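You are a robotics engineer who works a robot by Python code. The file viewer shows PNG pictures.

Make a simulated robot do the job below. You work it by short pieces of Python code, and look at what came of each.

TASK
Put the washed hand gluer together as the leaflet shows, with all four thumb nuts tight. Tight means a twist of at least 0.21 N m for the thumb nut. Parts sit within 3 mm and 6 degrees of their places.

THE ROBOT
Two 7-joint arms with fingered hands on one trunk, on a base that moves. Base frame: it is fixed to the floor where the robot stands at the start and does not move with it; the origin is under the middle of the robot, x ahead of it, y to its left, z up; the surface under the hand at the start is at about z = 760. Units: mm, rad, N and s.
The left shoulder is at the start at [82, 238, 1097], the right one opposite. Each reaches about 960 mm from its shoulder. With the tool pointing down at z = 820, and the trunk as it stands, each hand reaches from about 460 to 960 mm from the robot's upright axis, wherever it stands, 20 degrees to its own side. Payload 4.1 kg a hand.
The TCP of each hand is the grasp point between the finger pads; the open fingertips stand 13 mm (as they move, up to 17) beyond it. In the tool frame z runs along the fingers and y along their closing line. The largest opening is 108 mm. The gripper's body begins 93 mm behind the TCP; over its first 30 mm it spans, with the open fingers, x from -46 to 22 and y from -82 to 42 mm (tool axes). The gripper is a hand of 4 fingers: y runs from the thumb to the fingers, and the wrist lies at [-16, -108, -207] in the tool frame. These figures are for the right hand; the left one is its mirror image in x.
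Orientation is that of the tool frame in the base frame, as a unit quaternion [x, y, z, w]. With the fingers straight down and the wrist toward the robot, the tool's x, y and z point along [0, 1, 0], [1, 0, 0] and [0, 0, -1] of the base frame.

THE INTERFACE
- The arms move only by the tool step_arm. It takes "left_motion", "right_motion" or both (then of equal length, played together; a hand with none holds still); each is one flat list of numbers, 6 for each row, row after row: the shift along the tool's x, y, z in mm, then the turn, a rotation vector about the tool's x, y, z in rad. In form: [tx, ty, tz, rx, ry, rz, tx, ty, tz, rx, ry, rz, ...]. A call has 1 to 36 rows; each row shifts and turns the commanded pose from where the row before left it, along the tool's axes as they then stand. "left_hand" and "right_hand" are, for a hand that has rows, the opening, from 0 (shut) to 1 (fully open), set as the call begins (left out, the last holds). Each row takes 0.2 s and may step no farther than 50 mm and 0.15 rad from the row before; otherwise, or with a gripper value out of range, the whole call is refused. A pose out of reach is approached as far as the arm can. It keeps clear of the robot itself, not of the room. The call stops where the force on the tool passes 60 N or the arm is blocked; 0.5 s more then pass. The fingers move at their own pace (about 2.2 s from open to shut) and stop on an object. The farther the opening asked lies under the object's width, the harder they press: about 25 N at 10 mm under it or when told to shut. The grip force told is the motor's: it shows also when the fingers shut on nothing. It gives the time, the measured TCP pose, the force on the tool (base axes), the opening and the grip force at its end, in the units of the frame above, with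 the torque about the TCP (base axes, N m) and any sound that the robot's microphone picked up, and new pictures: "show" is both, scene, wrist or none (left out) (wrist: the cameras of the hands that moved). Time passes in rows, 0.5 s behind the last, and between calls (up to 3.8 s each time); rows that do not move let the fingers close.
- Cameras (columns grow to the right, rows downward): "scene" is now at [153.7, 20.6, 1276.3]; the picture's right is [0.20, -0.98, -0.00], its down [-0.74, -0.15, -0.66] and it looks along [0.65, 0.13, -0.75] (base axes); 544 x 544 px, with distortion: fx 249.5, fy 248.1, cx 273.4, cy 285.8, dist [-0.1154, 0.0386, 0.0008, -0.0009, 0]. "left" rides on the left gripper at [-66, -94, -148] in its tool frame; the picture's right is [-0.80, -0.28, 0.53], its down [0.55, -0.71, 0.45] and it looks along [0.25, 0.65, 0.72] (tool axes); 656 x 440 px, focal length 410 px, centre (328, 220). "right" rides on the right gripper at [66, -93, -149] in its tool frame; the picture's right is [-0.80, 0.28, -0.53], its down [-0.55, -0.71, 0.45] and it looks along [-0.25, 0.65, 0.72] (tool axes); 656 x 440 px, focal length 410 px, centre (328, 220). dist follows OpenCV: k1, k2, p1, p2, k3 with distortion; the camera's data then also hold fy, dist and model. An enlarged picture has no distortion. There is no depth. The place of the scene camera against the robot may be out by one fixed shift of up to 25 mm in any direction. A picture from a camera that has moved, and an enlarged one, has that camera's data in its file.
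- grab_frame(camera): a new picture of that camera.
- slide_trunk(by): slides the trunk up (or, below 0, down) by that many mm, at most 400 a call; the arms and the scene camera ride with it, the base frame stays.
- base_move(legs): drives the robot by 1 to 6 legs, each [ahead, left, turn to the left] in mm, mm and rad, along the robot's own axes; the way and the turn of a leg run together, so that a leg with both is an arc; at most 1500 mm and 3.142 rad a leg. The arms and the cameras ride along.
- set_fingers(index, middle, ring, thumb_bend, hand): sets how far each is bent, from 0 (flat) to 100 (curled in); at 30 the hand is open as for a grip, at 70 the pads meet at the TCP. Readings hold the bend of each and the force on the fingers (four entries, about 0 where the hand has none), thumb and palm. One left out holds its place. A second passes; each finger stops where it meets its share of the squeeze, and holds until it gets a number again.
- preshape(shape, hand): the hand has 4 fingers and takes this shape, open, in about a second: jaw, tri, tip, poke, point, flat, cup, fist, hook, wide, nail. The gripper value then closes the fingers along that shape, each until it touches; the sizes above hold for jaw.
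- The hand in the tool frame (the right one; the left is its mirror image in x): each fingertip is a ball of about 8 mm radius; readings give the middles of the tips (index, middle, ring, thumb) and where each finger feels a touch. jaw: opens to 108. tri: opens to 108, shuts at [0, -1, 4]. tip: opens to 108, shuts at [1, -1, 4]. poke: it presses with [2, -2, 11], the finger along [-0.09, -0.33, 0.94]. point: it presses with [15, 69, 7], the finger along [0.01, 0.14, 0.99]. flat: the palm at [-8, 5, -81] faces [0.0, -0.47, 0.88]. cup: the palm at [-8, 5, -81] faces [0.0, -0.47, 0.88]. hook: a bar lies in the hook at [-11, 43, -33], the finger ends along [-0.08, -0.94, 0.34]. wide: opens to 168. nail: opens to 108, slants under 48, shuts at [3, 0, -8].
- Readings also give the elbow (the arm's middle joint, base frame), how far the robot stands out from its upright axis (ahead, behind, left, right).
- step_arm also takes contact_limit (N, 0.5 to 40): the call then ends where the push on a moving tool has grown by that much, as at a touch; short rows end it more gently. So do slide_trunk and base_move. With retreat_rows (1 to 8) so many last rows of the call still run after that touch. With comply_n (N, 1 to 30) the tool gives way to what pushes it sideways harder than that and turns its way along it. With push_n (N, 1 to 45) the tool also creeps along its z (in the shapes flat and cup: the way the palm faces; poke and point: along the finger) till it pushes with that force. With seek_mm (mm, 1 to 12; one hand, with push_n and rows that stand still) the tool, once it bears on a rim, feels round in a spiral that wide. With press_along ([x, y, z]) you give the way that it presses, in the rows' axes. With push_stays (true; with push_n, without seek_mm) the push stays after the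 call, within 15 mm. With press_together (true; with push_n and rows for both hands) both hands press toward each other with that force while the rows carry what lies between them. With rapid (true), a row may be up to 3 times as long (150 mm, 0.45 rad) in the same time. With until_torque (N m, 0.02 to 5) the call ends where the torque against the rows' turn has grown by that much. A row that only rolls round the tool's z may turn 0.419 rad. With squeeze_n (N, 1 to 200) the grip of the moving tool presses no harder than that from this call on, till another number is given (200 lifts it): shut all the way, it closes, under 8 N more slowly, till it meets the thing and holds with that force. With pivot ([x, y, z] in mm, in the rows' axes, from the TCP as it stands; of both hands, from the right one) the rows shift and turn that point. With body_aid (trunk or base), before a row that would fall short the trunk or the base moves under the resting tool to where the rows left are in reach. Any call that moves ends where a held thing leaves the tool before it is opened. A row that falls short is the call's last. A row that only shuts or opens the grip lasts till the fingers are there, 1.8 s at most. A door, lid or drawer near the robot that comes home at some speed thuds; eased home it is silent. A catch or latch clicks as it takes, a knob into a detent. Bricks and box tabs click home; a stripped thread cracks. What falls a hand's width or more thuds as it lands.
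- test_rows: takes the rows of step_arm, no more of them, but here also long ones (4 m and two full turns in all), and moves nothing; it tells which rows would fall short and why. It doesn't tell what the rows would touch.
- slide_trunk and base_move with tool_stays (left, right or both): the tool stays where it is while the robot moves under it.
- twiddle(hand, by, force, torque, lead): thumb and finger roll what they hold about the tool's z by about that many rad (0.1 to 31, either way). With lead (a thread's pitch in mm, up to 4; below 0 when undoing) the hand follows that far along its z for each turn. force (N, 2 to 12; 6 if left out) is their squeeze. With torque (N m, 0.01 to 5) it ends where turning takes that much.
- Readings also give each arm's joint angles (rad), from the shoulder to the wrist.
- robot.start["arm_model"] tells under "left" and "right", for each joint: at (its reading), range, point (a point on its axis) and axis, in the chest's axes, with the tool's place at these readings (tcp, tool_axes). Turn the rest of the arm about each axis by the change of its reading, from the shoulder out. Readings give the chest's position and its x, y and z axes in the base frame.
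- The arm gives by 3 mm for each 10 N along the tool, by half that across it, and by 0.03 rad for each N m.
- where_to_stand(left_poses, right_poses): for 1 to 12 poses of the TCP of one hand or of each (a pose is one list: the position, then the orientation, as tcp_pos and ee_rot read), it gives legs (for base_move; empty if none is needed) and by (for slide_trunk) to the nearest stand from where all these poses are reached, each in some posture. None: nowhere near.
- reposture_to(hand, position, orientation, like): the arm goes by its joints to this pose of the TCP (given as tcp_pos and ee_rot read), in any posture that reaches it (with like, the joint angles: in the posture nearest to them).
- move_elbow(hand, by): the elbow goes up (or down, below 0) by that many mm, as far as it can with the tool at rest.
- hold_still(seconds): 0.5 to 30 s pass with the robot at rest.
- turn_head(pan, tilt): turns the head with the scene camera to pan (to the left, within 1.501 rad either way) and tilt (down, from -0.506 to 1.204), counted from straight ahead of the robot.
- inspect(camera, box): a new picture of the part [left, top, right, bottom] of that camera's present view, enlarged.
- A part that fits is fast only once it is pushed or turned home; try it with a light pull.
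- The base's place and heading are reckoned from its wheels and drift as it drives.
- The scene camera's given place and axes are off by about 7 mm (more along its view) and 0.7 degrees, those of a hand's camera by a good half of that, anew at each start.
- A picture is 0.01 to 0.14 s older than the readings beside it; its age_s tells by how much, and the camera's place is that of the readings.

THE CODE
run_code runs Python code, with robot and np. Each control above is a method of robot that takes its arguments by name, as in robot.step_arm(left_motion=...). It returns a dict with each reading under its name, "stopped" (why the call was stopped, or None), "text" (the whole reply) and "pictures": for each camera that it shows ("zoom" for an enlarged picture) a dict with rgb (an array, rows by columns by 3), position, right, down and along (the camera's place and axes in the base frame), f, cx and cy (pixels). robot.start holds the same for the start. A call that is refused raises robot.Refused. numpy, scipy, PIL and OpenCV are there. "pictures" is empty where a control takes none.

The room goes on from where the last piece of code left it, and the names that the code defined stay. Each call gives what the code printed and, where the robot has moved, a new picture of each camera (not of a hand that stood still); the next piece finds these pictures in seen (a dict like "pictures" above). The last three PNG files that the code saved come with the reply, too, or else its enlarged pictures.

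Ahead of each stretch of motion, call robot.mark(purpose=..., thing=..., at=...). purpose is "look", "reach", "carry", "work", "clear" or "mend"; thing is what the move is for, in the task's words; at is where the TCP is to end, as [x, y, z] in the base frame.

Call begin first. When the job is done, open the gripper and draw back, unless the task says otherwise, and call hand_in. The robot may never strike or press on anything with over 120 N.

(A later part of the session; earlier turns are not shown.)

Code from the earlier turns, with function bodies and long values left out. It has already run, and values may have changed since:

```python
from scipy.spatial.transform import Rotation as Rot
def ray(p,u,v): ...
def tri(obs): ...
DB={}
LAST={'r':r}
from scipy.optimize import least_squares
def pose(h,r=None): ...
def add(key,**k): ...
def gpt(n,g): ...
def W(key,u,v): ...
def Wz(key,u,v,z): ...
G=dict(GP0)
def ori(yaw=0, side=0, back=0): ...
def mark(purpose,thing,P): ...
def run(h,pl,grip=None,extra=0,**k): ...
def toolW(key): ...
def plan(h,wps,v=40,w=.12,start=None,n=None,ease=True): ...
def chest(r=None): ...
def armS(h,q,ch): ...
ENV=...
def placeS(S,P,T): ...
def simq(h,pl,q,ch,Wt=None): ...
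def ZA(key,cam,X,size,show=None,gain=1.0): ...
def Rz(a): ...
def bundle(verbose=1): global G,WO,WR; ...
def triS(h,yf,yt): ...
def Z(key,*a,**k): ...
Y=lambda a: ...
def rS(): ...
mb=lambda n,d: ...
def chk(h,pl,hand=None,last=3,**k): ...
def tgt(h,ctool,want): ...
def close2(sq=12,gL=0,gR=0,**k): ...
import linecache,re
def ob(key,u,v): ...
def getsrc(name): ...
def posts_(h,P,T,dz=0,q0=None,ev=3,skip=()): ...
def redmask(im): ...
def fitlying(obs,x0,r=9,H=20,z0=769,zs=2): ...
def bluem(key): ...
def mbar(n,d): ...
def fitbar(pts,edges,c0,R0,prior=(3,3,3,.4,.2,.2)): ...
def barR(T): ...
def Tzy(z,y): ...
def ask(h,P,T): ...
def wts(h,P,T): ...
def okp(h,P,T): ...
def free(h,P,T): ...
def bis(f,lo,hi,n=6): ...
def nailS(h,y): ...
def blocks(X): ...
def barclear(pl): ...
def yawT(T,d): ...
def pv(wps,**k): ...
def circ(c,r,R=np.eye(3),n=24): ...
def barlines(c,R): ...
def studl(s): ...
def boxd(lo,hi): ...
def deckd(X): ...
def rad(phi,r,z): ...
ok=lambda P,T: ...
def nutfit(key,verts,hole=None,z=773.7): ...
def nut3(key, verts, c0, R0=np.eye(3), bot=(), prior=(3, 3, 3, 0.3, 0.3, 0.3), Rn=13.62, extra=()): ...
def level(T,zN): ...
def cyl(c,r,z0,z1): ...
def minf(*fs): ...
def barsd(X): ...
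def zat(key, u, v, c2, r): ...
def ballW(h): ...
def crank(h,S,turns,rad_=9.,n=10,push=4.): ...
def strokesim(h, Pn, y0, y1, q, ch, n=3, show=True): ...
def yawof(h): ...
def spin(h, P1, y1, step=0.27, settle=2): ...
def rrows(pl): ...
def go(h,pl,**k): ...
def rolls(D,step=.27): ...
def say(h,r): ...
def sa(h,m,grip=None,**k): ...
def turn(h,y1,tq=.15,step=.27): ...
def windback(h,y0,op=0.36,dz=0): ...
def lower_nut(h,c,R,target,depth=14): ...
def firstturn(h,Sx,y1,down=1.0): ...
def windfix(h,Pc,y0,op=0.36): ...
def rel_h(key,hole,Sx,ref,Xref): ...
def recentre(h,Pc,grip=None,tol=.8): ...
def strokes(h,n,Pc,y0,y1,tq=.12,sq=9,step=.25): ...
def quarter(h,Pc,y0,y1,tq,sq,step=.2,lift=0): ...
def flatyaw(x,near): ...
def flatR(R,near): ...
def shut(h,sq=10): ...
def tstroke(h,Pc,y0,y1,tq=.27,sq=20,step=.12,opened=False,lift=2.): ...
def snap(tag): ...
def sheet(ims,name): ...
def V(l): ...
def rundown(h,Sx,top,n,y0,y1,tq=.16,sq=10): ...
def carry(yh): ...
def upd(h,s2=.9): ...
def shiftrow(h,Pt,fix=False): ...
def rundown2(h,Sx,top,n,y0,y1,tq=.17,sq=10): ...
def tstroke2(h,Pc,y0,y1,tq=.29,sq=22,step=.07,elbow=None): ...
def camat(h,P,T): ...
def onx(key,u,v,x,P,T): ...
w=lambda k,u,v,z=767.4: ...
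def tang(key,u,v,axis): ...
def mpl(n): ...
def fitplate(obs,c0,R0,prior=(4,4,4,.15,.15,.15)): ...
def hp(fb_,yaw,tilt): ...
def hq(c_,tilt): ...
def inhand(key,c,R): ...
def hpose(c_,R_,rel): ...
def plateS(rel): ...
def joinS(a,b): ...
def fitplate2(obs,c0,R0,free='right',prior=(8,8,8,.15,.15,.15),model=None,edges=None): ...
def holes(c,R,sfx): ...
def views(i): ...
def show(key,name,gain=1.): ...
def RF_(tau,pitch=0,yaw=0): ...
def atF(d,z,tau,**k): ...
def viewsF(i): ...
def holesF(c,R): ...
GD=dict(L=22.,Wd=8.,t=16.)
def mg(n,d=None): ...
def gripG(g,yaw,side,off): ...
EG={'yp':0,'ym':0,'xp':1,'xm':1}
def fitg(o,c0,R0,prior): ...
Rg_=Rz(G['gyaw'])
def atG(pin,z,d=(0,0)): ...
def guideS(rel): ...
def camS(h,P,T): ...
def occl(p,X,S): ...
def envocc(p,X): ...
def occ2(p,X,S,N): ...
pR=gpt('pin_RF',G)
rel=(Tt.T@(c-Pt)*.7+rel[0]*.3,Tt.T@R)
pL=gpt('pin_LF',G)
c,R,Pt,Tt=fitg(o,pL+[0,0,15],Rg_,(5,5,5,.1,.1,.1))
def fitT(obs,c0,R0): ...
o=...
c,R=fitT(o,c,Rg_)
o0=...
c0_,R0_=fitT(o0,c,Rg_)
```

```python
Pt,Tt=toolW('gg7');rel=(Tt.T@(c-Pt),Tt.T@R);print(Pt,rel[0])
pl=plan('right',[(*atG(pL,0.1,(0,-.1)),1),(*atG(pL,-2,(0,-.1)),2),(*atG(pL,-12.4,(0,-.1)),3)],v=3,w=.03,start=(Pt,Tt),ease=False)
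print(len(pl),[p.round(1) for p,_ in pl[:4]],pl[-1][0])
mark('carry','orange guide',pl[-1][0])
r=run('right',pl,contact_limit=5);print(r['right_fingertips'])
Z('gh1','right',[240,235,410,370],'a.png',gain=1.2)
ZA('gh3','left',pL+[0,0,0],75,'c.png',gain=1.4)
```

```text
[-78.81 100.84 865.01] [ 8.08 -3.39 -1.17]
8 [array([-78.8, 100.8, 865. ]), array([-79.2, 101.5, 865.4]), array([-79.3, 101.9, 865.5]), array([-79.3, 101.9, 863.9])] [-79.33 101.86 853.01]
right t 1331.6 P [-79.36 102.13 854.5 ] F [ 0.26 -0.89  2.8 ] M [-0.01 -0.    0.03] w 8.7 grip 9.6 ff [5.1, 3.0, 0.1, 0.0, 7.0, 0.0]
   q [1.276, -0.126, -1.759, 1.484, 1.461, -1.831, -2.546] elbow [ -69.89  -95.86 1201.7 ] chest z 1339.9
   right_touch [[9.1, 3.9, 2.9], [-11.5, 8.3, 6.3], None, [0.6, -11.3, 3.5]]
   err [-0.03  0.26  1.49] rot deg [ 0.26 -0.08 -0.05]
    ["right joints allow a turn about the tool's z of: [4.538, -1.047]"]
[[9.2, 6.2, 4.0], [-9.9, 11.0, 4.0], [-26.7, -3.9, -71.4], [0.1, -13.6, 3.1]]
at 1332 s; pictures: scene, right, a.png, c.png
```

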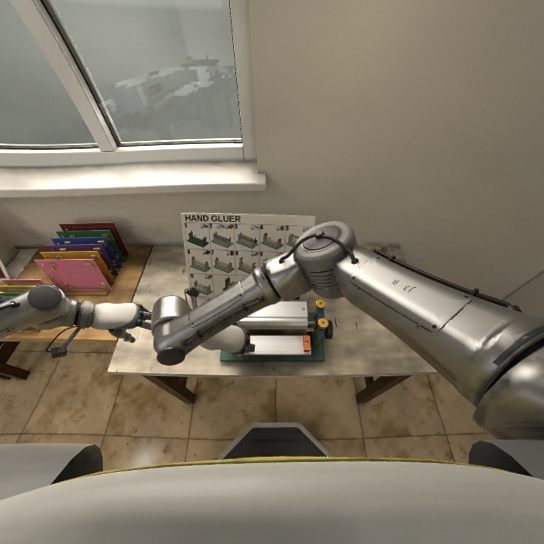

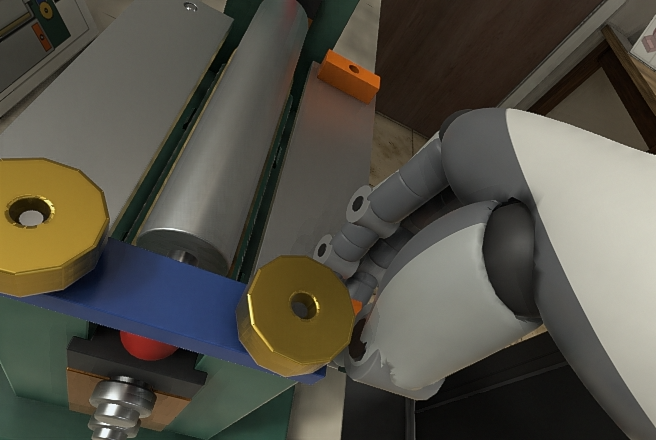

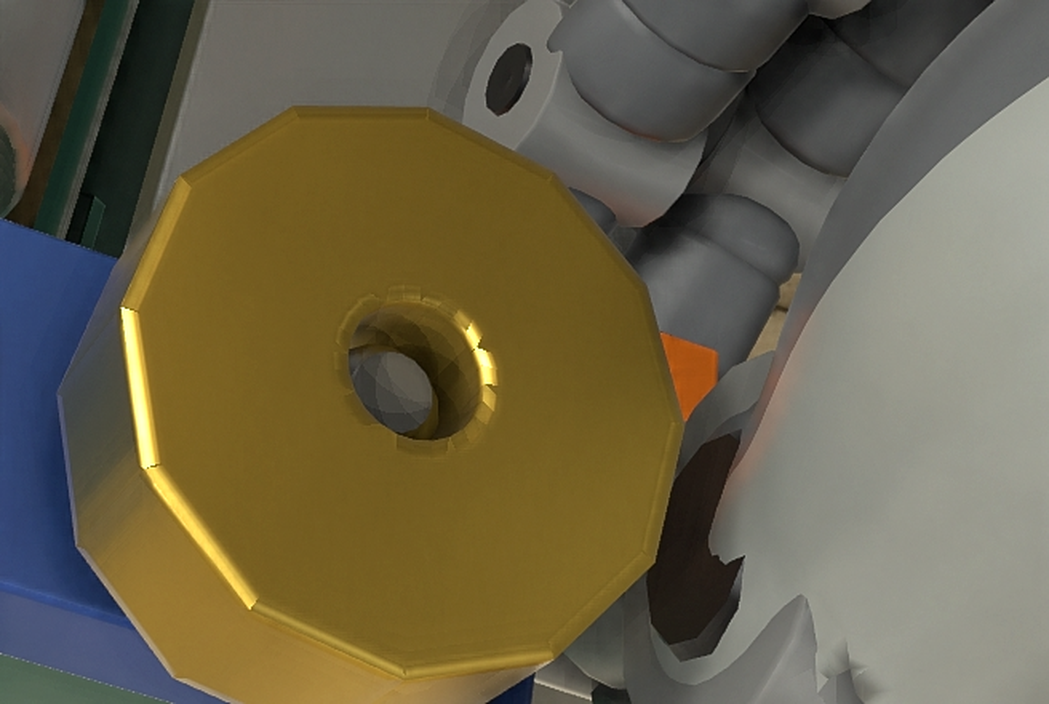

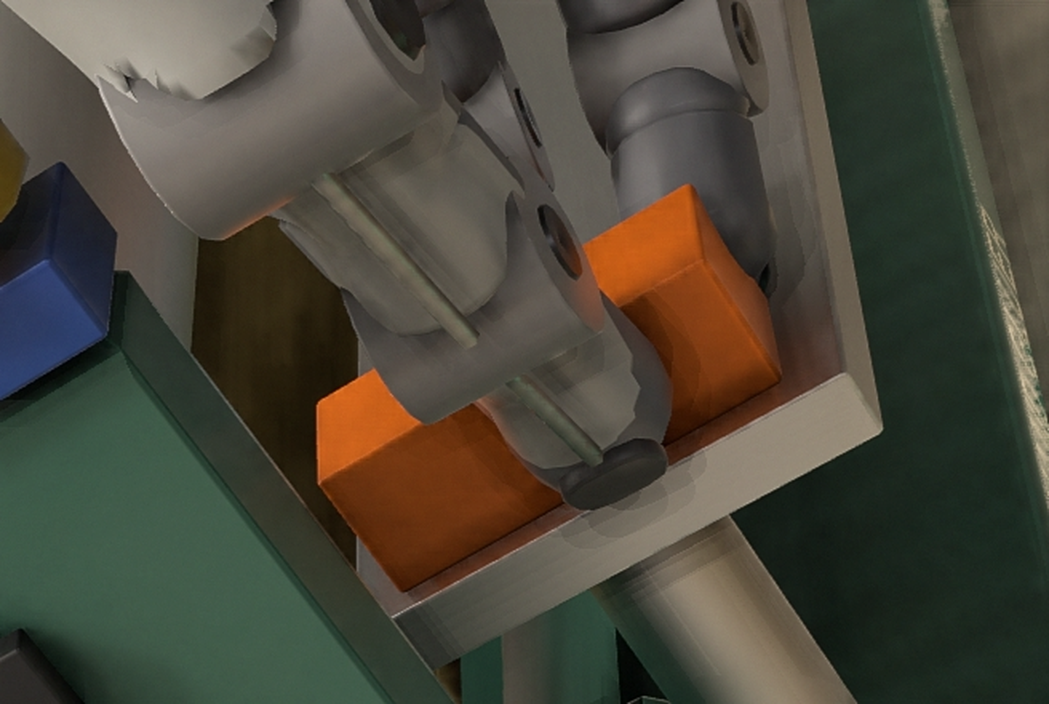

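```python
print(getsrc('do'))
Z('gh4','right',[0,150,330,371],'a.png',gain=1.2)
Z('gh5','right',[160,0,400,161],'b.png',gain=1.2)
ZA('gh6','left',pL+[0,5,-8],50,'c.png',gain=1.8)
```

```text
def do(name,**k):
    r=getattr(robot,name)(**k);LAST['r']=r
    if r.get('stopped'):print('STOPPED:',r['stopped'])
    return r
at 1332 s; pictures: a.png, b.png, c.png
```

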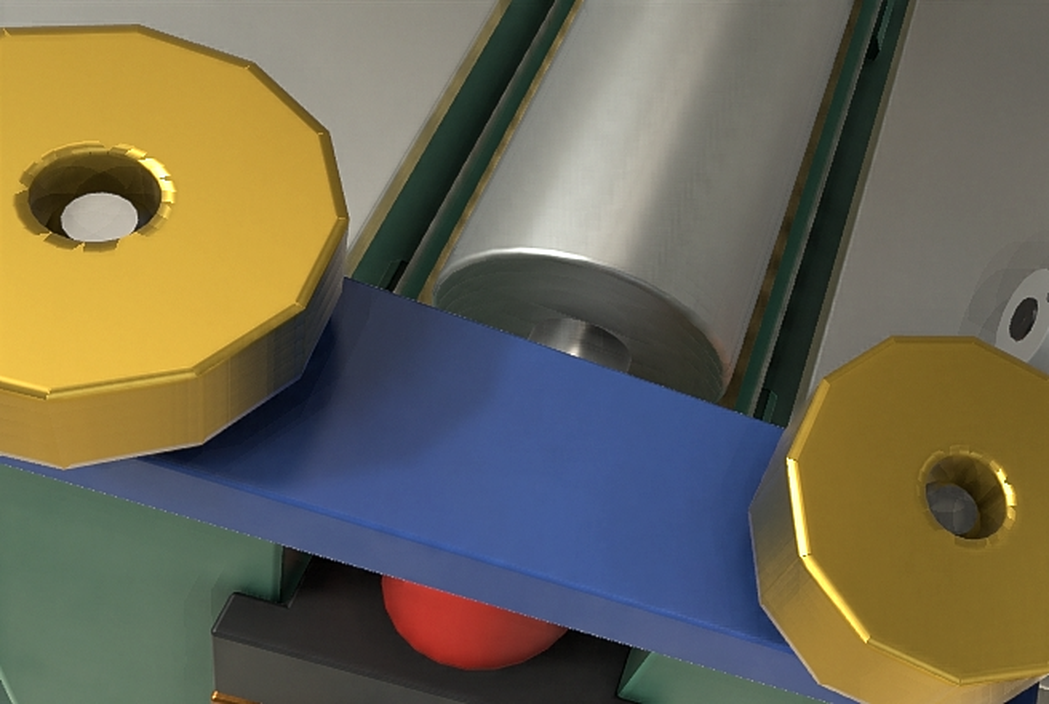

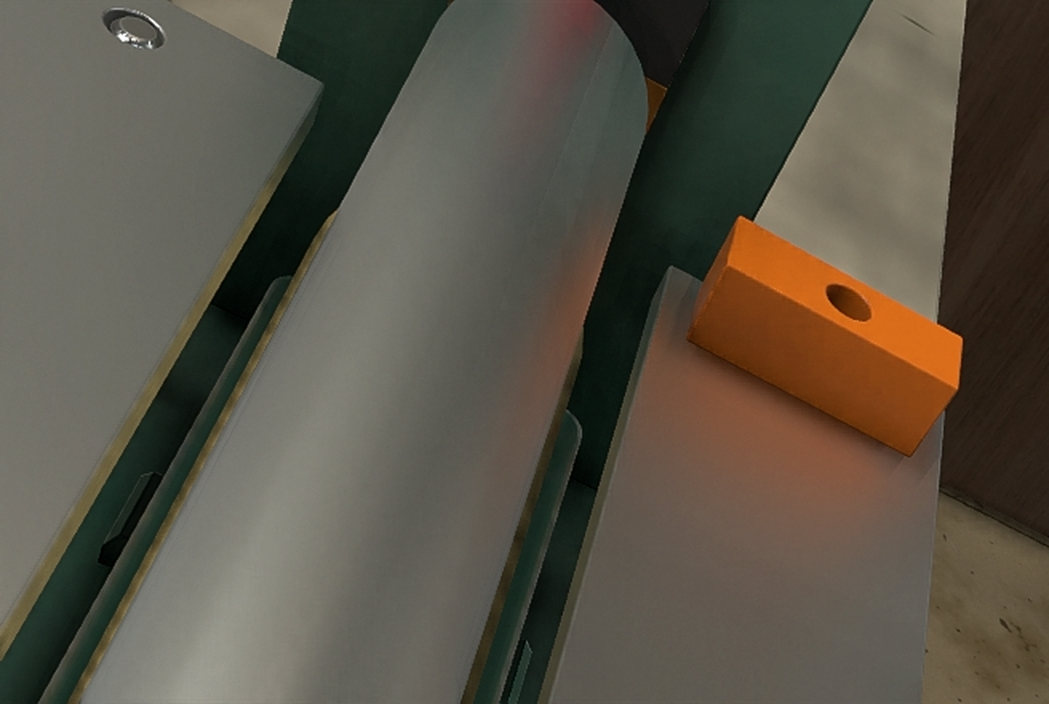

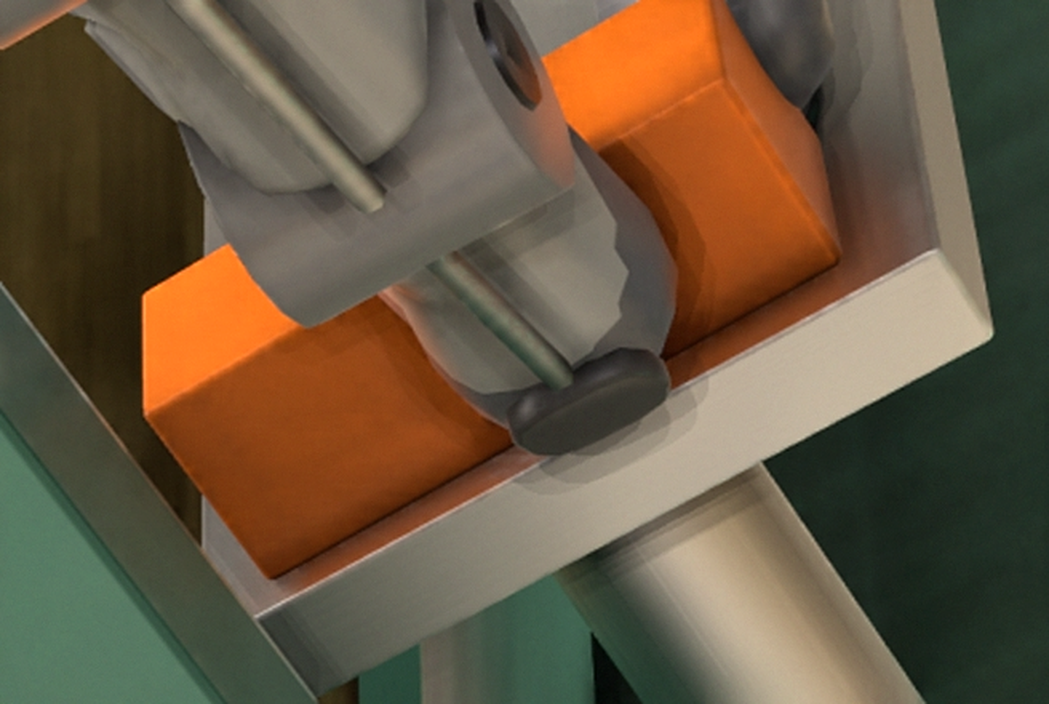

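```python
add('gh3',plLF=(847,372));add('gh4',stud_LB=(99,217),stud_LF=(951,510));add('gh1',nutLF=(417,370))
add('gh5',pin_RB=(134,27),gRh=(848,302))
bundle(0);pL=gpt('pin_LF',G)
o=[('gh1','mm',719,350),('gh1','ym',662,332),('gh1','xm',718,375),
('gh3','pm',315,404),('gh3','pp',317,484),('gh3','pp_b',404,592),('gh3','mm',692,183),('gh3','mp',705,259),('gh3','mp_b',783,380),
('gh6','pm',141,295),('gh6','pp',143,417),('gh6','pp_b',271,581),('gh6','mp',724,79),('gh6','mp_b',843,261)]
c,R=fitT(o,pL+[0,0,4],Rg_);print('bottom-pin',c+R@[0,0,-15.2]-pL,(c+R@[0,0,-15.2])[2])
o=[('gh5','pm',740,214),('gh5','pp',729,266),('gh5','pp_b',686,340),('gh5','mm',963,336),('gh5','mp',958,389),('gh5','mp_b',910,458),('gh5','h',848,302),
('gc1','h',560,548),('gc1','mp',513,709),('gc1','mm',632,710),('gc1','mp_b',501,750),('gc1','mm_b',620,752),('gc1','yp',503,510),('gc3','pm',461,191),('gc3','pp',460,209),('gc3','pp_b',485,245),('gc3','mm',565,125),('gc3','mp',567,141),('gc3','mp_b',588,177)]
c2,R2=fitT(o,pR+[0,0,4],Rg_);print('right: bottom-pin',c2+R2@[0,0,-15.2]-pR,(c2+R2@[0,0,-15.2])[2])
print(LAST['r']['text'][-700:])
```

```text
c [-70.77 104.88 856.45] rot [-0.77 -0.07  1.1 ] sd [0.1  0.24 0.15] [0.7  0.31 0.46] [ 0.36 -0.23  0.28  0.23  0.33  0.32  0.19  0.1   0.37  0.1   0.26  0.31  0.12  0.43]
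bottom-pin [  0.25   0.71 -11.  ] 841.255355840872
c [-73.35 -88.12 856.59] rot [-0.56 -0.33 -0.98] sd [0.06 0.12 0.09] [0.52 0.24 0.34] [ 0.04  0.57  0.67  0.3   0.13  0.59  0.17  0.23  0.15  0.15  0.09  0.11 -0.55  0.81  0.77  0.55  0.17  0.11  0.18]
right: bottom-pin [ -0.46  -0.34 -10.78] 841.3876934780354
.0, 100.0, 65.0]
right_finger forces: [5.1, 3.0, 0.1, 0.0, 7.0, 0.0]
right_fingertips: [[9.2, 6.2, 4.0], [-9.9, 11.0, 4.0], [-26.7, -3.9, -71.4], [0.1, -13.6, 3.1]]
right_touch: [[9.1, 3.9, 2.9], [-11.5, 8.3, 6.3], -, [0.6, -11.3, 3.5]]
right_joint angles: [1.276, -0.126, -1.759, 1.484, 1.461, -1.831, -2.546]
right_elbow: [548.3, -14.8, 1201.7]
right joints allow a turn about the tool's z of: [4.538, -1.047]
trunk travel left (down, up): [-847.0, 93.0]
robot x, y, heading: [134.2, -102.5, 0.424]
stands out: [488.0, 289.0, 690.0, 318.0]
chest position: [138.7, -95.4, 1339.9]
chest axes: [[0.9125, 0.4092, -0.0027], [-0.4092, 0.9124, -0.0027], [0.0014, 0.0035, 1.0]]
head pan, tilt: [0.0, 0.949]
at 1332 s; pictures: none, as the robot has not moved
```

```python
Pt,Tt=toolW('gh1');rel=(Tt.T@(c-Pt),Tt.T@R);print(Pt,rel[0],[(Pt+Tt@np.array(t)).round(1) for t in LAST['r']['right_fingertips']])
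Rn=Rz(np.radians(-1.2))@Rot.from_rotvec([0,np.radians(1.5),0]).as_matrix()@R
P1,T1=hpose(c+[0,-.4,-2.2],Rn,rel)
print((P1+T1@np.array([-9.9,11,4])).round(1))
pl=plan('right',[(P1,T1)],n=3,start=(Pt,Tt),ease=False)
mark('work','orange guide',P1)
r=run('right',pl,contact_limit=6);print(r['right_fingertips'])
ZA('gi6','left',pL+[0,5,-8],50,'c.png',gain=1.8)
```

```text
[-79.69 101.95 854.17] [ 8.48 -4.38 -1.44] [array([-71.3,  94.1, 851.4]), array([-90.9,  92.6, 849.4]), array([-112.8,  113.7,  921.9]), array([-76.9, 115.2, 850.7])]
[-91.3  92.7 847.7]
right t 1332.7 P [-79.49 101.1  854.3 ] F [0.17 1.35 7.5 ] M [ 0.02 -0.03  0.03] w 8.7 grip 9.0 ff [4.9, 2.7, 0.1, 0.1, 8.2, 0.1]
   q [1.272, -0.122, -1.749, 1.47, 1.477, -1.833, -2.557] elbow [ -71.08  -95.09 1198.7 ] chest z 1339.4
   right_touch [[7.7, 4.5, 2.9], [-11.4, 8.1, 4.8], None, [0.5, -10.8, 3.5]]
   heard snap
   err [ 0.31 -0.63  2.09] rot deg [-0.02 -0.65  0.43]
    ["right joints allow a turn about the tool's z of: [4.538, -0.873]", 'heard: snap']
[[9.2, 6.2, 4.0], [-9.9, 11.0, 4.0], [-26.7, -3.9, -71.4], [-0.1, -14.1, 2.9]]
at 1333 s; pictures: scene, c.png
```

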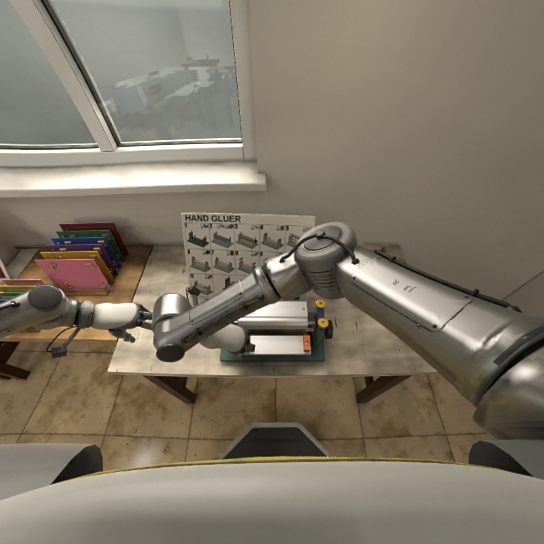

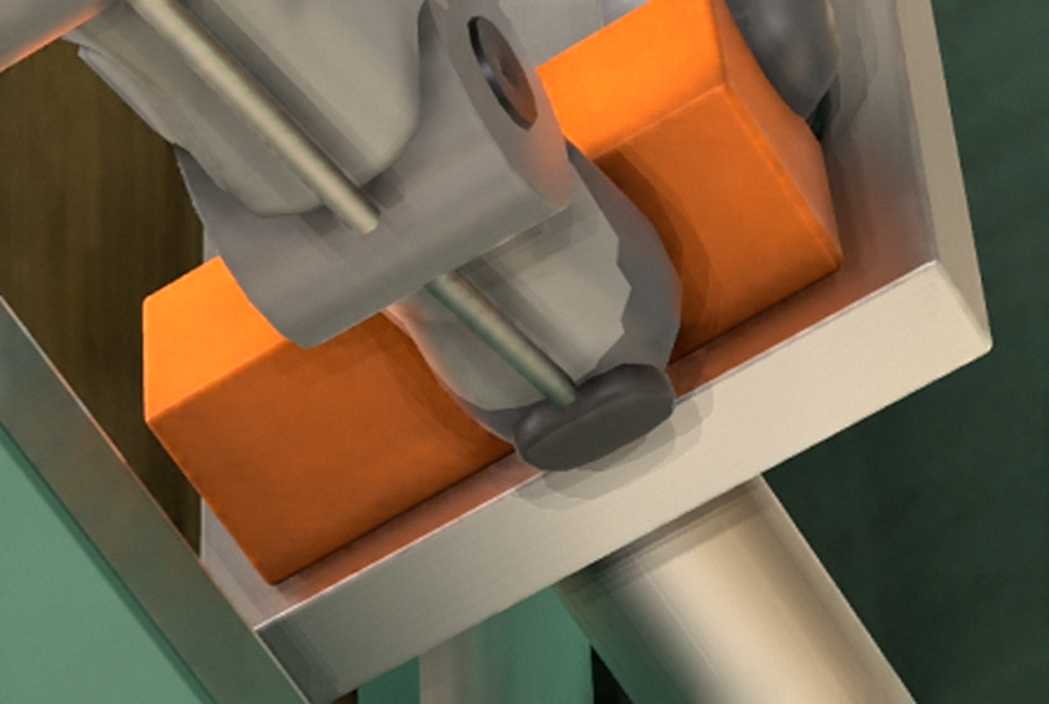

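```python
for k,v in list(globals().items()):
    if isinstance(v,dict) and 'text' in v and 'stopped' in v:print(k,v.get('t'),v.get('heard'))
print(getsrc('getsrc'))
print(getsrc('st'))
print([k for k in DB if DB[k]['cam']=='scene'][:40])
```

```text
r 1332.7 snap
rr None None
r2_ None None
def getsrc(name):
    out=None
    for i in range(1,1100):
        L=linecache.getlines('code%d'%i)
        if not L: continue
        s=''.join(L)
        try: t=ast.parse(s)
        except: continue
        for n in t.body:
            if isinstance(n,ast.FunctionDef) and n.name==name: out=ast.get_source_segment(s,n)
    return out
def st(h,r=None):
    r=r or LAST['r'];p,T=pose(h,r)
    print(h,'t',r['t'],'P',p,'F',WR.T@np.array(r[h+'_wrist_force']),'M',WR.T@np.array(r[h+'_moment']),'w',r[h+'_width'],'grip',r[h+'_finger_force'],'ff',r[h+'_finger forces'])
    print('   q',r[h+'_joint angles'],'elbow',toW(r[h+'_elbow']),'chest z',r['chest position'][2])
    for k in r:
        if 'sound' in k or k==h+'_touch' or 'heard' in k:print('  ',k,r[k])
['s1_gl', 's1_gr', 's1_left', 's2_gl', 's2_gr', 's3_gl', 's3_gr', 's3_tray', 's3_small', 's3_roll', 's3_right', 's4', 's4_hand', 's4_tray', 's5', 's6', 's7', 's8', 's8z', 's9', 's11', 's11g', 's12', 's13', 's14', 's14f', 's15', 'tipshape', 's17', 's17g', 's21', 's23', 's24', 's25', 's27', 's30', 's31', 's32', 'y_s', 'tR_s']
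at 1333 s; pictures: none, as the robot has not moved
```

```python
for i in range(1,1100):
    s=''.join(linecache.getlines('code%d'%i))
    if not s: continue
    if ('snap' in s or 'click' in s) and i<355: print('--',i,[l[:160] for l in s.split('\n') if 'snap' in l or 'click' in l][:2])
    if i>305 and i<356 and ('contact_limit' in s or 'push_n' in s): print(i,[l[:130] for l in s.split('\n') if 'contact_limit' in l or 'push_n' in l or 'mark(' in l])
Z('lf1','scene',[270,215,320,265],'a.png',gain=1.3)
show('ga6','b.png')
```

```text
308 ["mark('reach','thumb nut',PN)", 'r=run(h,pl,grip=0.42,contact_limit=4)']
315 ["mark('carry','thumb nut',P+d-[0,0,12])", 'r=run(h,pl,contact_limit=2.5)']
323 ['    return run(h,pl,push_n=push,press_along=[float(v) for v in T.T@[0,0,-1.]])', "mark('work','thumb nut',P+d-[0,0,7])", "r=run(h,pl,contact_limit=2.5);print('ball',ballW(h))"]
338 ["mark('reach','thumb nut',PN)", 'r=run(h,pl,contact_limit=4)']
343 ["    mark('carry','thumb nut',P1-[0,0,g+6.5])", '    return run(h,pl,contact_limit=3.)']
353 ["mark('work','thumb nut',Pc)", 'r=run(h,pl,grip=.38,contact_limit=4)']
at 1333 s; pictures: a.png, b.png
```

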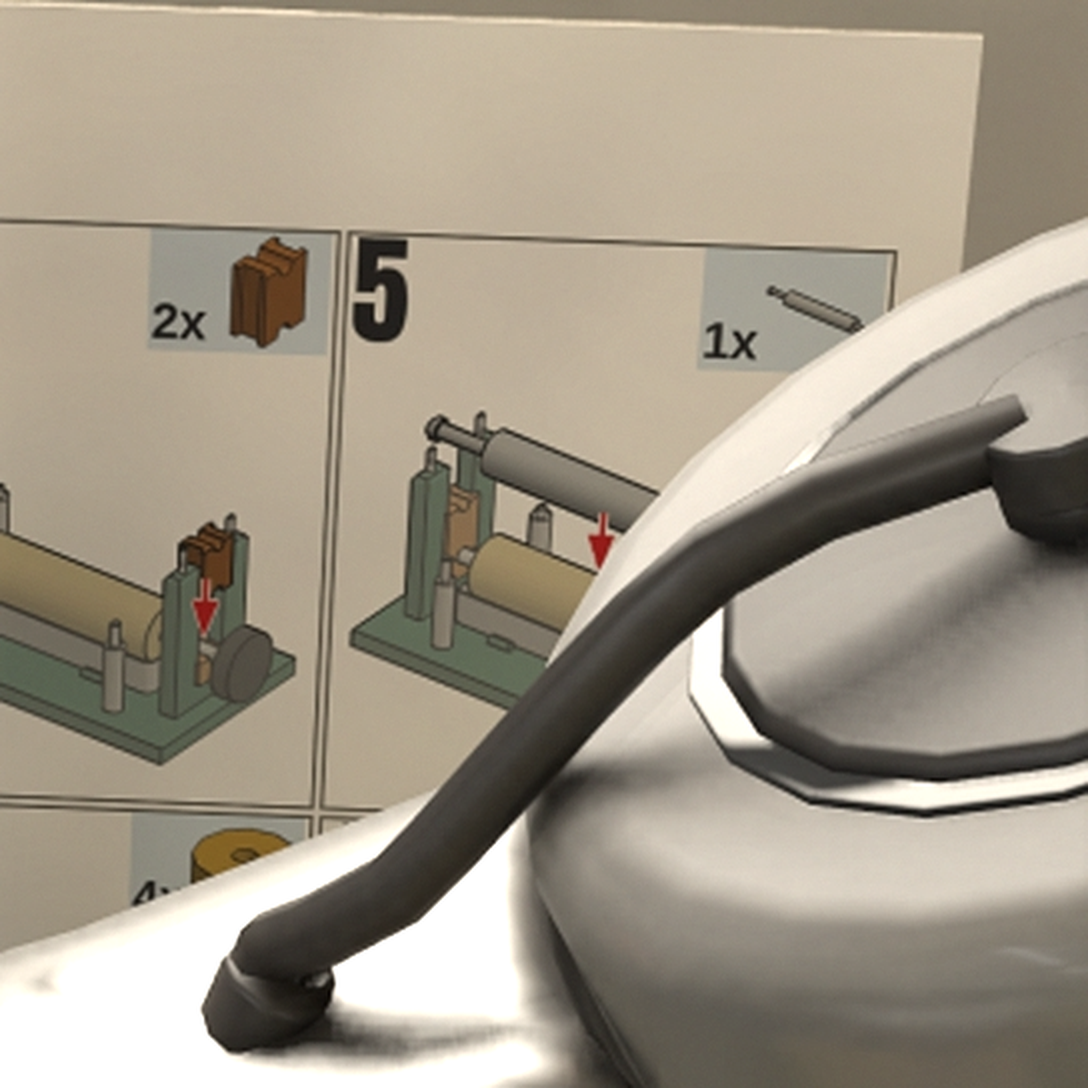

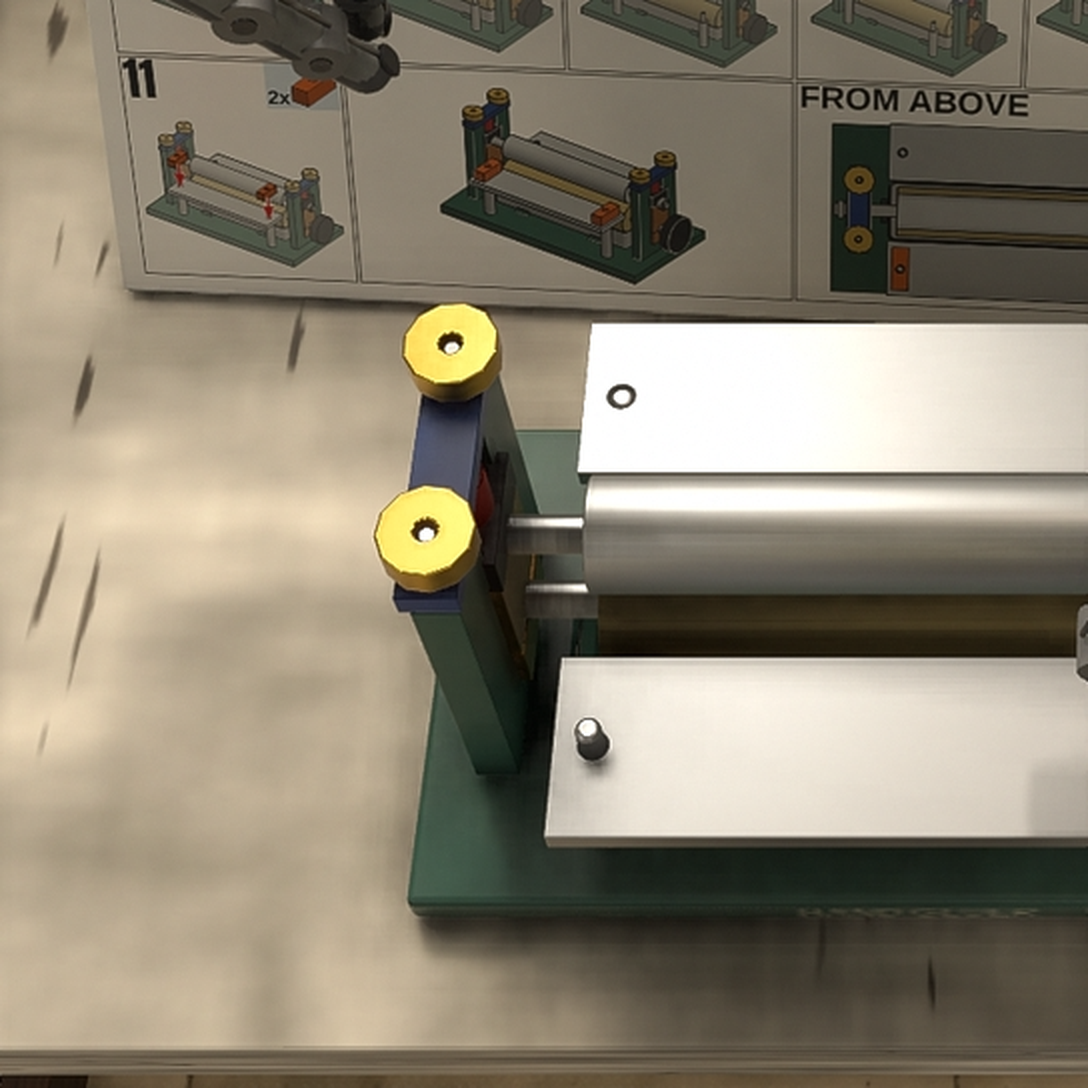

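```python
last=max(i for i in range(1,1100) if linecache.getlines('code%d'%i));print(last)
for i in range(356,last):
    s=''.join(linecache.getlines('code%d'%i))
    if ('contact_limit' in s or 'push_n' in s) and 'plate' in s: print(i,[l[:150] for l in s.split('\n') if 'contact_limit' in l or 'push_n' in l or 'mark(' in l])
```

```text
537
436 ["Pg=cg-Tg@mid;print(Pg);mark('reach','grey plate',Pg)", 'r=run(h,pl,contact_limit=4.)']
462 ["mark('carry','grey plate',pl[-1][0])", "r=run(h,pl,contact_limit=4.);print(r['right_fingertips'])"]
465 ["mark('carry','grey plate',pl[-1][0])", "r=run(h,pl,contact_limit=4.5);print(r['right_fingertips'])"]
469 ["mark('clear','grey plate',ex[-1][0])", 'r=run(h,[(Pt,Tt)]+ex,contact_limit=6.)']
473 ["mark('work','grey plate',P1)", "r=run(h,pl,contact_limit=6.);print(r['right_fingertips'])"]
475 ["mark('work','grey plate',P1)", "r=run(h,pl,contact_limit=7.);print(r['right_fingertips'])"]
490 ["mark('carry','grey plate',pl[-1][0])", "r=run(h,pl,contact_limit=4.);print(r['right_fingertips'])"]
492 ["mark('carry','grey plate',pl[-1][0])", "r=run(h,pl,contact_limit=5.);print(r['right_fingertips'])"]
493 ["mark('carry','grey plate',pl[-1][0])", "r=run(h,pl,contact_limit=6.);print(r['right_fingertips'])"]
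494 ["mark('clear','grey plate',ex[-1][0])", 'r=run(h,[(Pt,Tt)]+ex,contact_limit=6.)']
at 1333 s; pictures: none, as the robot has not moved
```

```python
cur=None
cB=(gpt('pin_LB',G)+gpt('pin_RB',G))/2;print(cB,gpt('pin_LB',G))
Pt,Tt=pose('right');Pt=np.array([-79.8,101.6,853.3])
ex=[(Pt+[0,0,1.5],Tt),(Pt+[0,0,2.5],Tt),(Pt+[-.5,0,6],Tt),(Pt+[-2,-1,13],Tt),(Pt+[-5,-5,23],Tt),(Pt+[-7,-12,32],Tt)]
qs=chk('right',[(Pt,Tt)]+ex,hand=triS('right',24,-26))
HC=triS('right',8,-9)
for yaw,side,back in((270,0,0),(285,0,0),(295,0,0),(285,5,0),(295,5,0),(285,8,0),(275,8,0),(275,12,0)):
    T=ori(yaw,side,back);tips=np.array([[9.5,7.5,4.8],[-10,8,3.7],[1,-9,3.3]])@T.T;k=tips[:,2].argmin()
    P=cB+[0,0,9]-tips[k];P[2]=840+9-tips[k,2]
    pl=plan('right',[((-70,55,915),ori((264+yaw)/2,-3,0)),((5,20,925),T),(P+[0,0,45],T,20),(P,T,10)],start=ex[-1])
    print(yaw,side,back,k,tips[:,2].round(1),P.round(1),end=' ');chk('right',pl,hand=HC,q=qs[-1],hskip=('table','plateB'))
```

```text
[ 46.1    6.83 840.28] [ 47.05 102.8  840.28]
right 7 rows; min lim 0.14 min clear [(1, 'middle', 'plateF', '0'), (2, 'middle', 'plateF', '1')] q_end [ 1.31 -0.06 -1.7   1.61  1.52 -1.87 -2.49]
270 0 0 0 [-4.8 -3.7 -3.3] [ 36.6  14.3 853.8] right 14 rows; min lim -0.01 min clear [(13, 'middle', 'silver', '12'), (13, 'middle', 'silver', '13')] q_end [ 1.3   0.13 -1.77  1.48  1.36 -1.74 -3.01]
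285 0 0 0 [-4.8 -3.7 -3.3] [ 35.   11.6 853.8] right 15 rows; min lim -0.14 min clear [(13, 'thumb', 'silver', '14'), (14, 'middle', 'silver', '12')] q_end [ 1.33  0.15 -1.86  1.59  1.24 -1.68 -3.14]
295 0 0 0 [-4.8 -3.7 -3.3] [ 34.3   9.6 853.8] right 16 rows; min lim -0.22 min clear [(10, 'thumb', 'silver', '15'), (11, 'thumb', 'silver', '14')] q_end [ 1.36  0.17 -1.92  1.67  1.16 -1.64 -3.22]
285 5 0 0 [-5.6 -2.8 -3.4] [ 35.4  11.7 854.6] right 15 rows; min lim -0.24 min clear [(15, 'middle', 'silver', '12'), (15, 'middle', 'silver', '13')] q_end [ 1.33  0.14 -1.83  1.53  1.31 -1.7  -3.24]
295 5 0 0 [-5.6 -2.8 -3.4] [ 34.7   9.8 854.6] right 16 rows; min lim -0.32 min clear [(12, 'thumb', 'silver', '15'), (13, 'thumb', 'silver', '14')] q_end [ 1.36  0.16 -1.88  1.61  1.23 -1.66 -3.32]
285 8 0 0 [-6.1 -2.3 -3.4] [ 35.7  11.8 855.1] right 15 rows; min lim -0.3 min clear [(15, 'middle', 'silver', '12'), (15, 'middle', 'silver', '13')] q_end [ 1.33  0.13 -1.81  1.49  1.34 -1.72 -3.3 ]
275 8 0 0 [-6.1 -2.3 -3.4] [ 36.7  13.5 855.1] right 14 rows; min lim -0.22 min clear [(14, 'middle', 'silver', '11'), (14, 'middle', 'silver', '12')] q_end [ 1.3   0.12 -1.75  1.41  1.41 -1.75 -3.22]
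275 12 0 0 [-6.7 -1.5 -3.4] [ 37.2  13.6 855.7] right 14 rows; min lim -0.3 min clear [(14, 'middle', 'silver', '12'), (15, 'middle', 'silver', '11')] q_end [ 1.3   0.1  -1.73  1.35  1.45 -1.77 -3.3 ]
at 1333 s; pictures: none, as the robot has not moved
```

```python
q0=LAST['r']['right_joint angles']
for yaw,side,back in((255,0,0),(245,0,0),(235,0,0),(245,4,0),(235,4,0),(245,0,-6),(235,3,-8),(220,3,-8),(220,3,6),(245,3,8)):
    T=ori(yaw,side,back);tips=np.array([[9.5,7.5,4.8],[-10,8,3.7],[1,-9,3.3]])@T.T;k=tips[:,2].argmin()
    P=cB+[0,0,9]-tips[k];P[2]=840+9-tips[k,2]
    pl=plan('right',[((-65,60,912),ori((264+yaw)/2,-4,0)),((5,25,922),T),(P+[0,0,40],T,20),(P,T,10)],start=ex[-1])
    print(yaw,side,back,k,tips[:,2].round(1),(P+tips)[:,0].round(0),P.round(1),end=' ');chk('right',pl,hand=HC,q=qs[-1],hskip=('table','plateB'))
    S=placeS(HC[0],P,T);A=armS('right',simq('right',pl,qs[-1],chest())[-1],chest())[0];print('    leaflet',min((ENV['leaflet'](X[:,:3])-X[:,3]).min() for X in(S,A)).round())
```

```text
255 0 0 0 [-4.8 -3.7 -3.3] [46. 27. 42.] [ 38.9  16.5 853.8] right 13 rows; min lim 0.12 min clear [(11, 'middle', 'silver', '12'), (12, 'middle', 'silver', '11')] q_end [ 1.27  0.1  -1.7   1.36  1.46 -1.77 -2.88]
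    leaflet 98.0
245 0 0 0 [-4.8 -3.7 -3.3] [46. 28. 45.] [ 40.7  17.6 853.8] right 13 rows; min lim 0.13 min clear [(11, 'middle', 'silver', '12'), (12, 'middle', 'silver', '11')] q_end [ 1.26  0.09 -1.65  1.28  1.52 -1.78 -2.79]
    leaflet 85.0
235 0 0 0 [-4.8 -3.7 -3.3] [46. 30. 49.] [ 42.6  18.4 853.8] right 14 rows; min lim 0.13 min clear [(11, 'middle', 'silver', '12'), (11, 'middle', 'silver', '13')] q_end [ 1.24  0.09 -1.59  1.21  1.57 -1.79 -2.7 ]
    leaflet 75.0
245 4 0 0 [-5.5 -3.  -3.4] [46. 28. 45.] [ 41.   17.5 854.5] right 13 rows; min lim 0.13 min clear [(12, 'middle', 'silver', '12'), (13, 'middle', 'silver', '11')] q_end [ 1.25  0.1  -1.62  1.25  1.55 -1.79 -2.86]
    leaflet 74.0
235 4 0 0 [-5.5 -3.  -3.4] [46. 30. 49.] [ 42.9  18.2 854.5] right 14 rows; min lim 0.13 min clear [(12, 'middle', 'silver', '13'), (13, 'middle', 'silver', '12')] q_end [ 1.23  0.1  -1.57  1.18  1.6  -1.79 -2.76]
    leaflet 64.0
245 0 -6 0 [-5.6 -4.5 -2.3] [46. 28. 45.] [ 40.4  17.1 854.6] right 13 rows; min lim 0.13 min clear [(9, 'middle', 'silver', '12'), (10, 'middle', 'silver', '11')] q_end [ 1.24  0.17 -1.63  1.41  1.47 -1.7  -2.74]
    leaflet 96.0
235 3 -8 0 [-6.3 -4.2 -2.1] [46. 30. 49.] [ 42.5  17.6 855.3] right 14 rows; min lim 0.13 min clear [(9, 'middle', 'silver', '13'), (11, 'middle', 'silver', '12')] q_end [ 1.21  0.2  -1.55  1.39  1.52 -1.68 -2.67]
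    leaflet 84.0
220 3 -8 0 [-6.3 -4.2 -2.1] [46. 33. 53.] [ 45.4  18.2 855.3] right 16 rows; min lim 0.13 min clear [(9, 'middle', 'silver', '15'), (11, 'middle', 'silver', '14')] q_end [ 1.19  0.21 -1.49  1.34  1.58 -1.66 -2.49]
    leaflet 79.0
220 3 6 0 [-4.5 -2.3 -4.3] [46. 33. 53.] [ 46.2  19.1 853.5] right 16 rows; min lim 0.1 min clear [(14, 'middle', 'silver', '15'), (15, 'middle', 'silver', '14')] q_end [ 1.22 -0.   -1.51  0.9   1.7  -1.87 -2.69]
    leaflet 42.0
245 3 8 2 [-4.2 -2.  -4.6] [47. 29. 46.] [ 41.8  -0.5 853.6] right 14 rows; min lim 0.04 min clear [(14, 'middle', 'silver', '12'), (14, 'middle', 'silver', '13')] q_end [ 1.25  0.03 -1.67  1.11  1.59 -1.89 -2.91]
    leaflet 61.0
at 1333 s; pictures: none, as the robot has not moved
```

```python
mark('clear','orange guide',ex[-1][0])
r=run('right',[(Pt,Tt)]+ex,grip=.3)
ZA('gj1','left',pL+[0,5,-4],60,'a.png',gain=1.8)
Z('gj2','right',[160,200,420,375],'b.png',gain=1.1)
```

```text
right t 1334.4 P [-85.27  89.78 884.  ] F [-0.1  -0.94  0.1 ] M [-0.01  0.   -0.01] w 34.6 grip 0.0 ff [0.0, 0.0, 0.0, 0.1, 0.0, 0.0]
   q [1.306, -0.061, -1.703, 1.6, 1.517, -1.869, -2.489] elbow [ -56.75 -112.43 1216.8 ] chest z 1340.0
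   err [ 1.53  0.18 -1.3 ] rot deg [-0.    0.36 -0.12]
    ["right joints allow a turn about the tool's z of: [4.712, -1.047]"]
at 1334 s; pictures: scene, right, a.png, b.png
```

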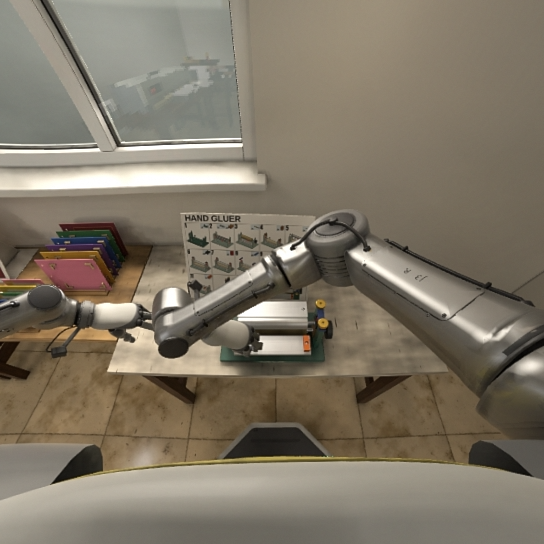

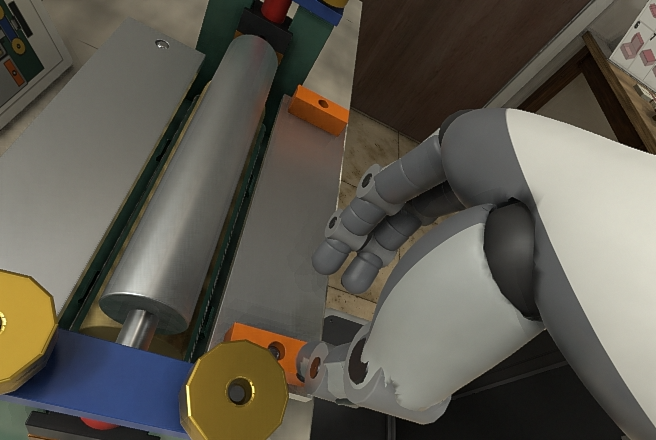

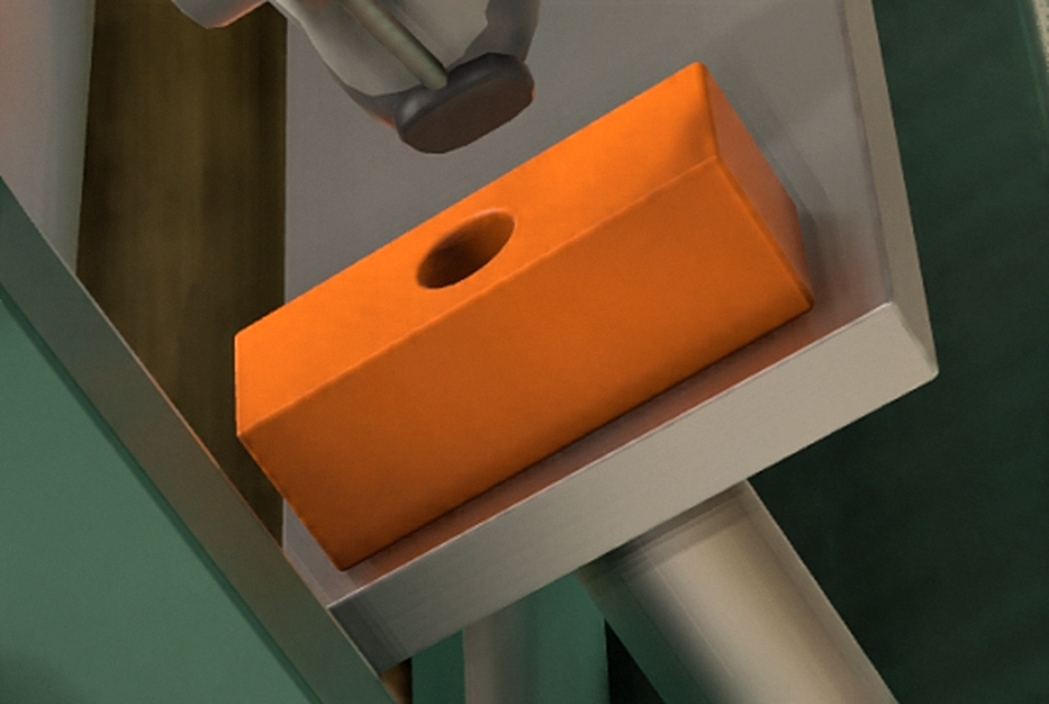

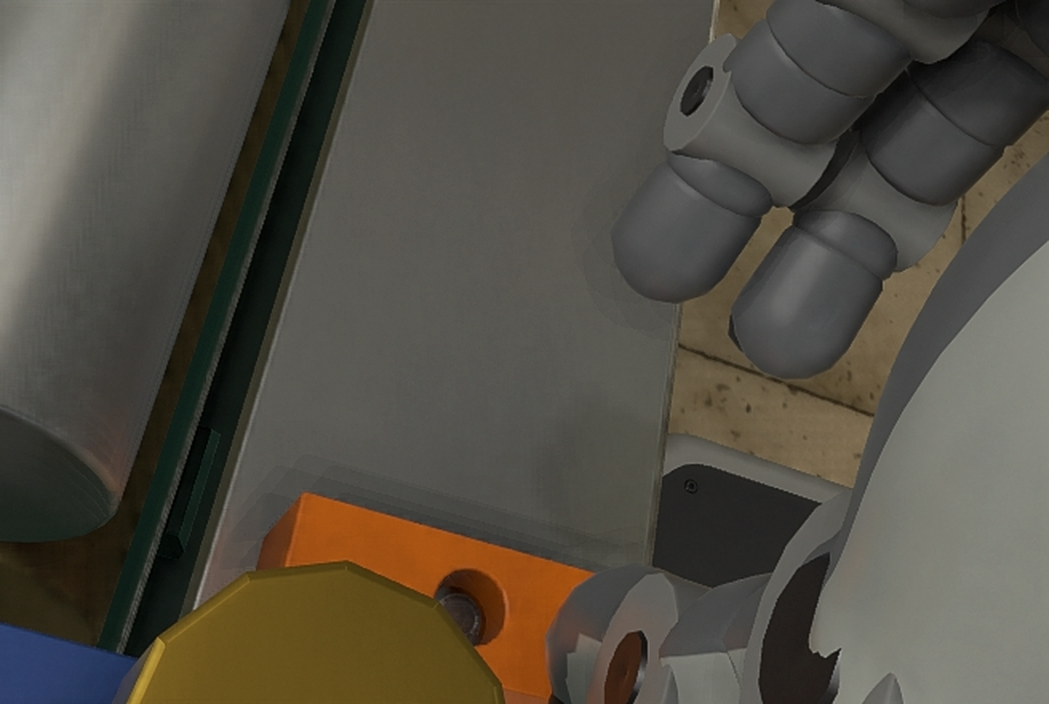

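```python
T=ori(240,4,0);tips=np.array([[9.5,7.5,4.8],[-10,8,3.7],[1,-9,3.3]])@T.T
Pp=cB+[0,0,9]-tips[0]+[0,-7,0];Pp[2]=849-tips[0,2];Tp=T;print(Pp)
pl=plan('right',[((-62,55,912),ori(254,-3,0)),((5,20,922),ori(243,2,0)),(Pp+[-2,0,42],T,20),(Pp+[0,0,9],T,10)],v=32,w=.1)
chk('right',pl,hand=triS('right',14,-14),hskip=('table','plateB'))
mark('reach','grey plate',Pp)
r=run('right',pl,grip=.02);print(r['right_fingertips'])
P,T=pose('right');print([(P+T@np.array(t)).round(1) for t in r['right_fingertips']])
```

```text
[ 41.94  10.89 854.45]
right 13 rows; min lim 0.14 min clear [(12, 'middle', 'silver', '12'), (13, 'middle', 'silver', '11')] q_end [ 1.25  0.13 -1.59  1.26  1.59 -1.8  -2.8 ]
right t 1337.3 P [ 40.74   8.99 862.7 ] F [-0.58 -0.07 -0.2 ] M [-0.03  0.01 -0.02] w 0.6 grip 0.0 ff [0.1, 0.0, 0.1, 0.0, 0.0, 0.0]
   q [1.318, 0.124, -1.691, 1.271, 1.689, -1.703, -2.794] elbow [ -32.91 -175.23 1235.6 ] chest z 1339.9
   err [-1.2  -1.9  -0.75] rot deg [ 0.08  0.11 -0.3 ]
    ["right joints allow a turn about the tool's z of: [2.443, -0.349]"]
[[9.7, 9.3, 4.6], [-10.4, 8.1, 4.3], [-27.1, -7.9, -60.5], [1.1, -8.6, 4.0]]
[array([ 44.1,  -3.8, 857.4]), array([ 27.4,   7.4, 859.2]), array([ 25.1,  27.2, 925. ]), array([ 45.8,  16. , 858.6])]
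at 1337 s; pictures: scene, right
```

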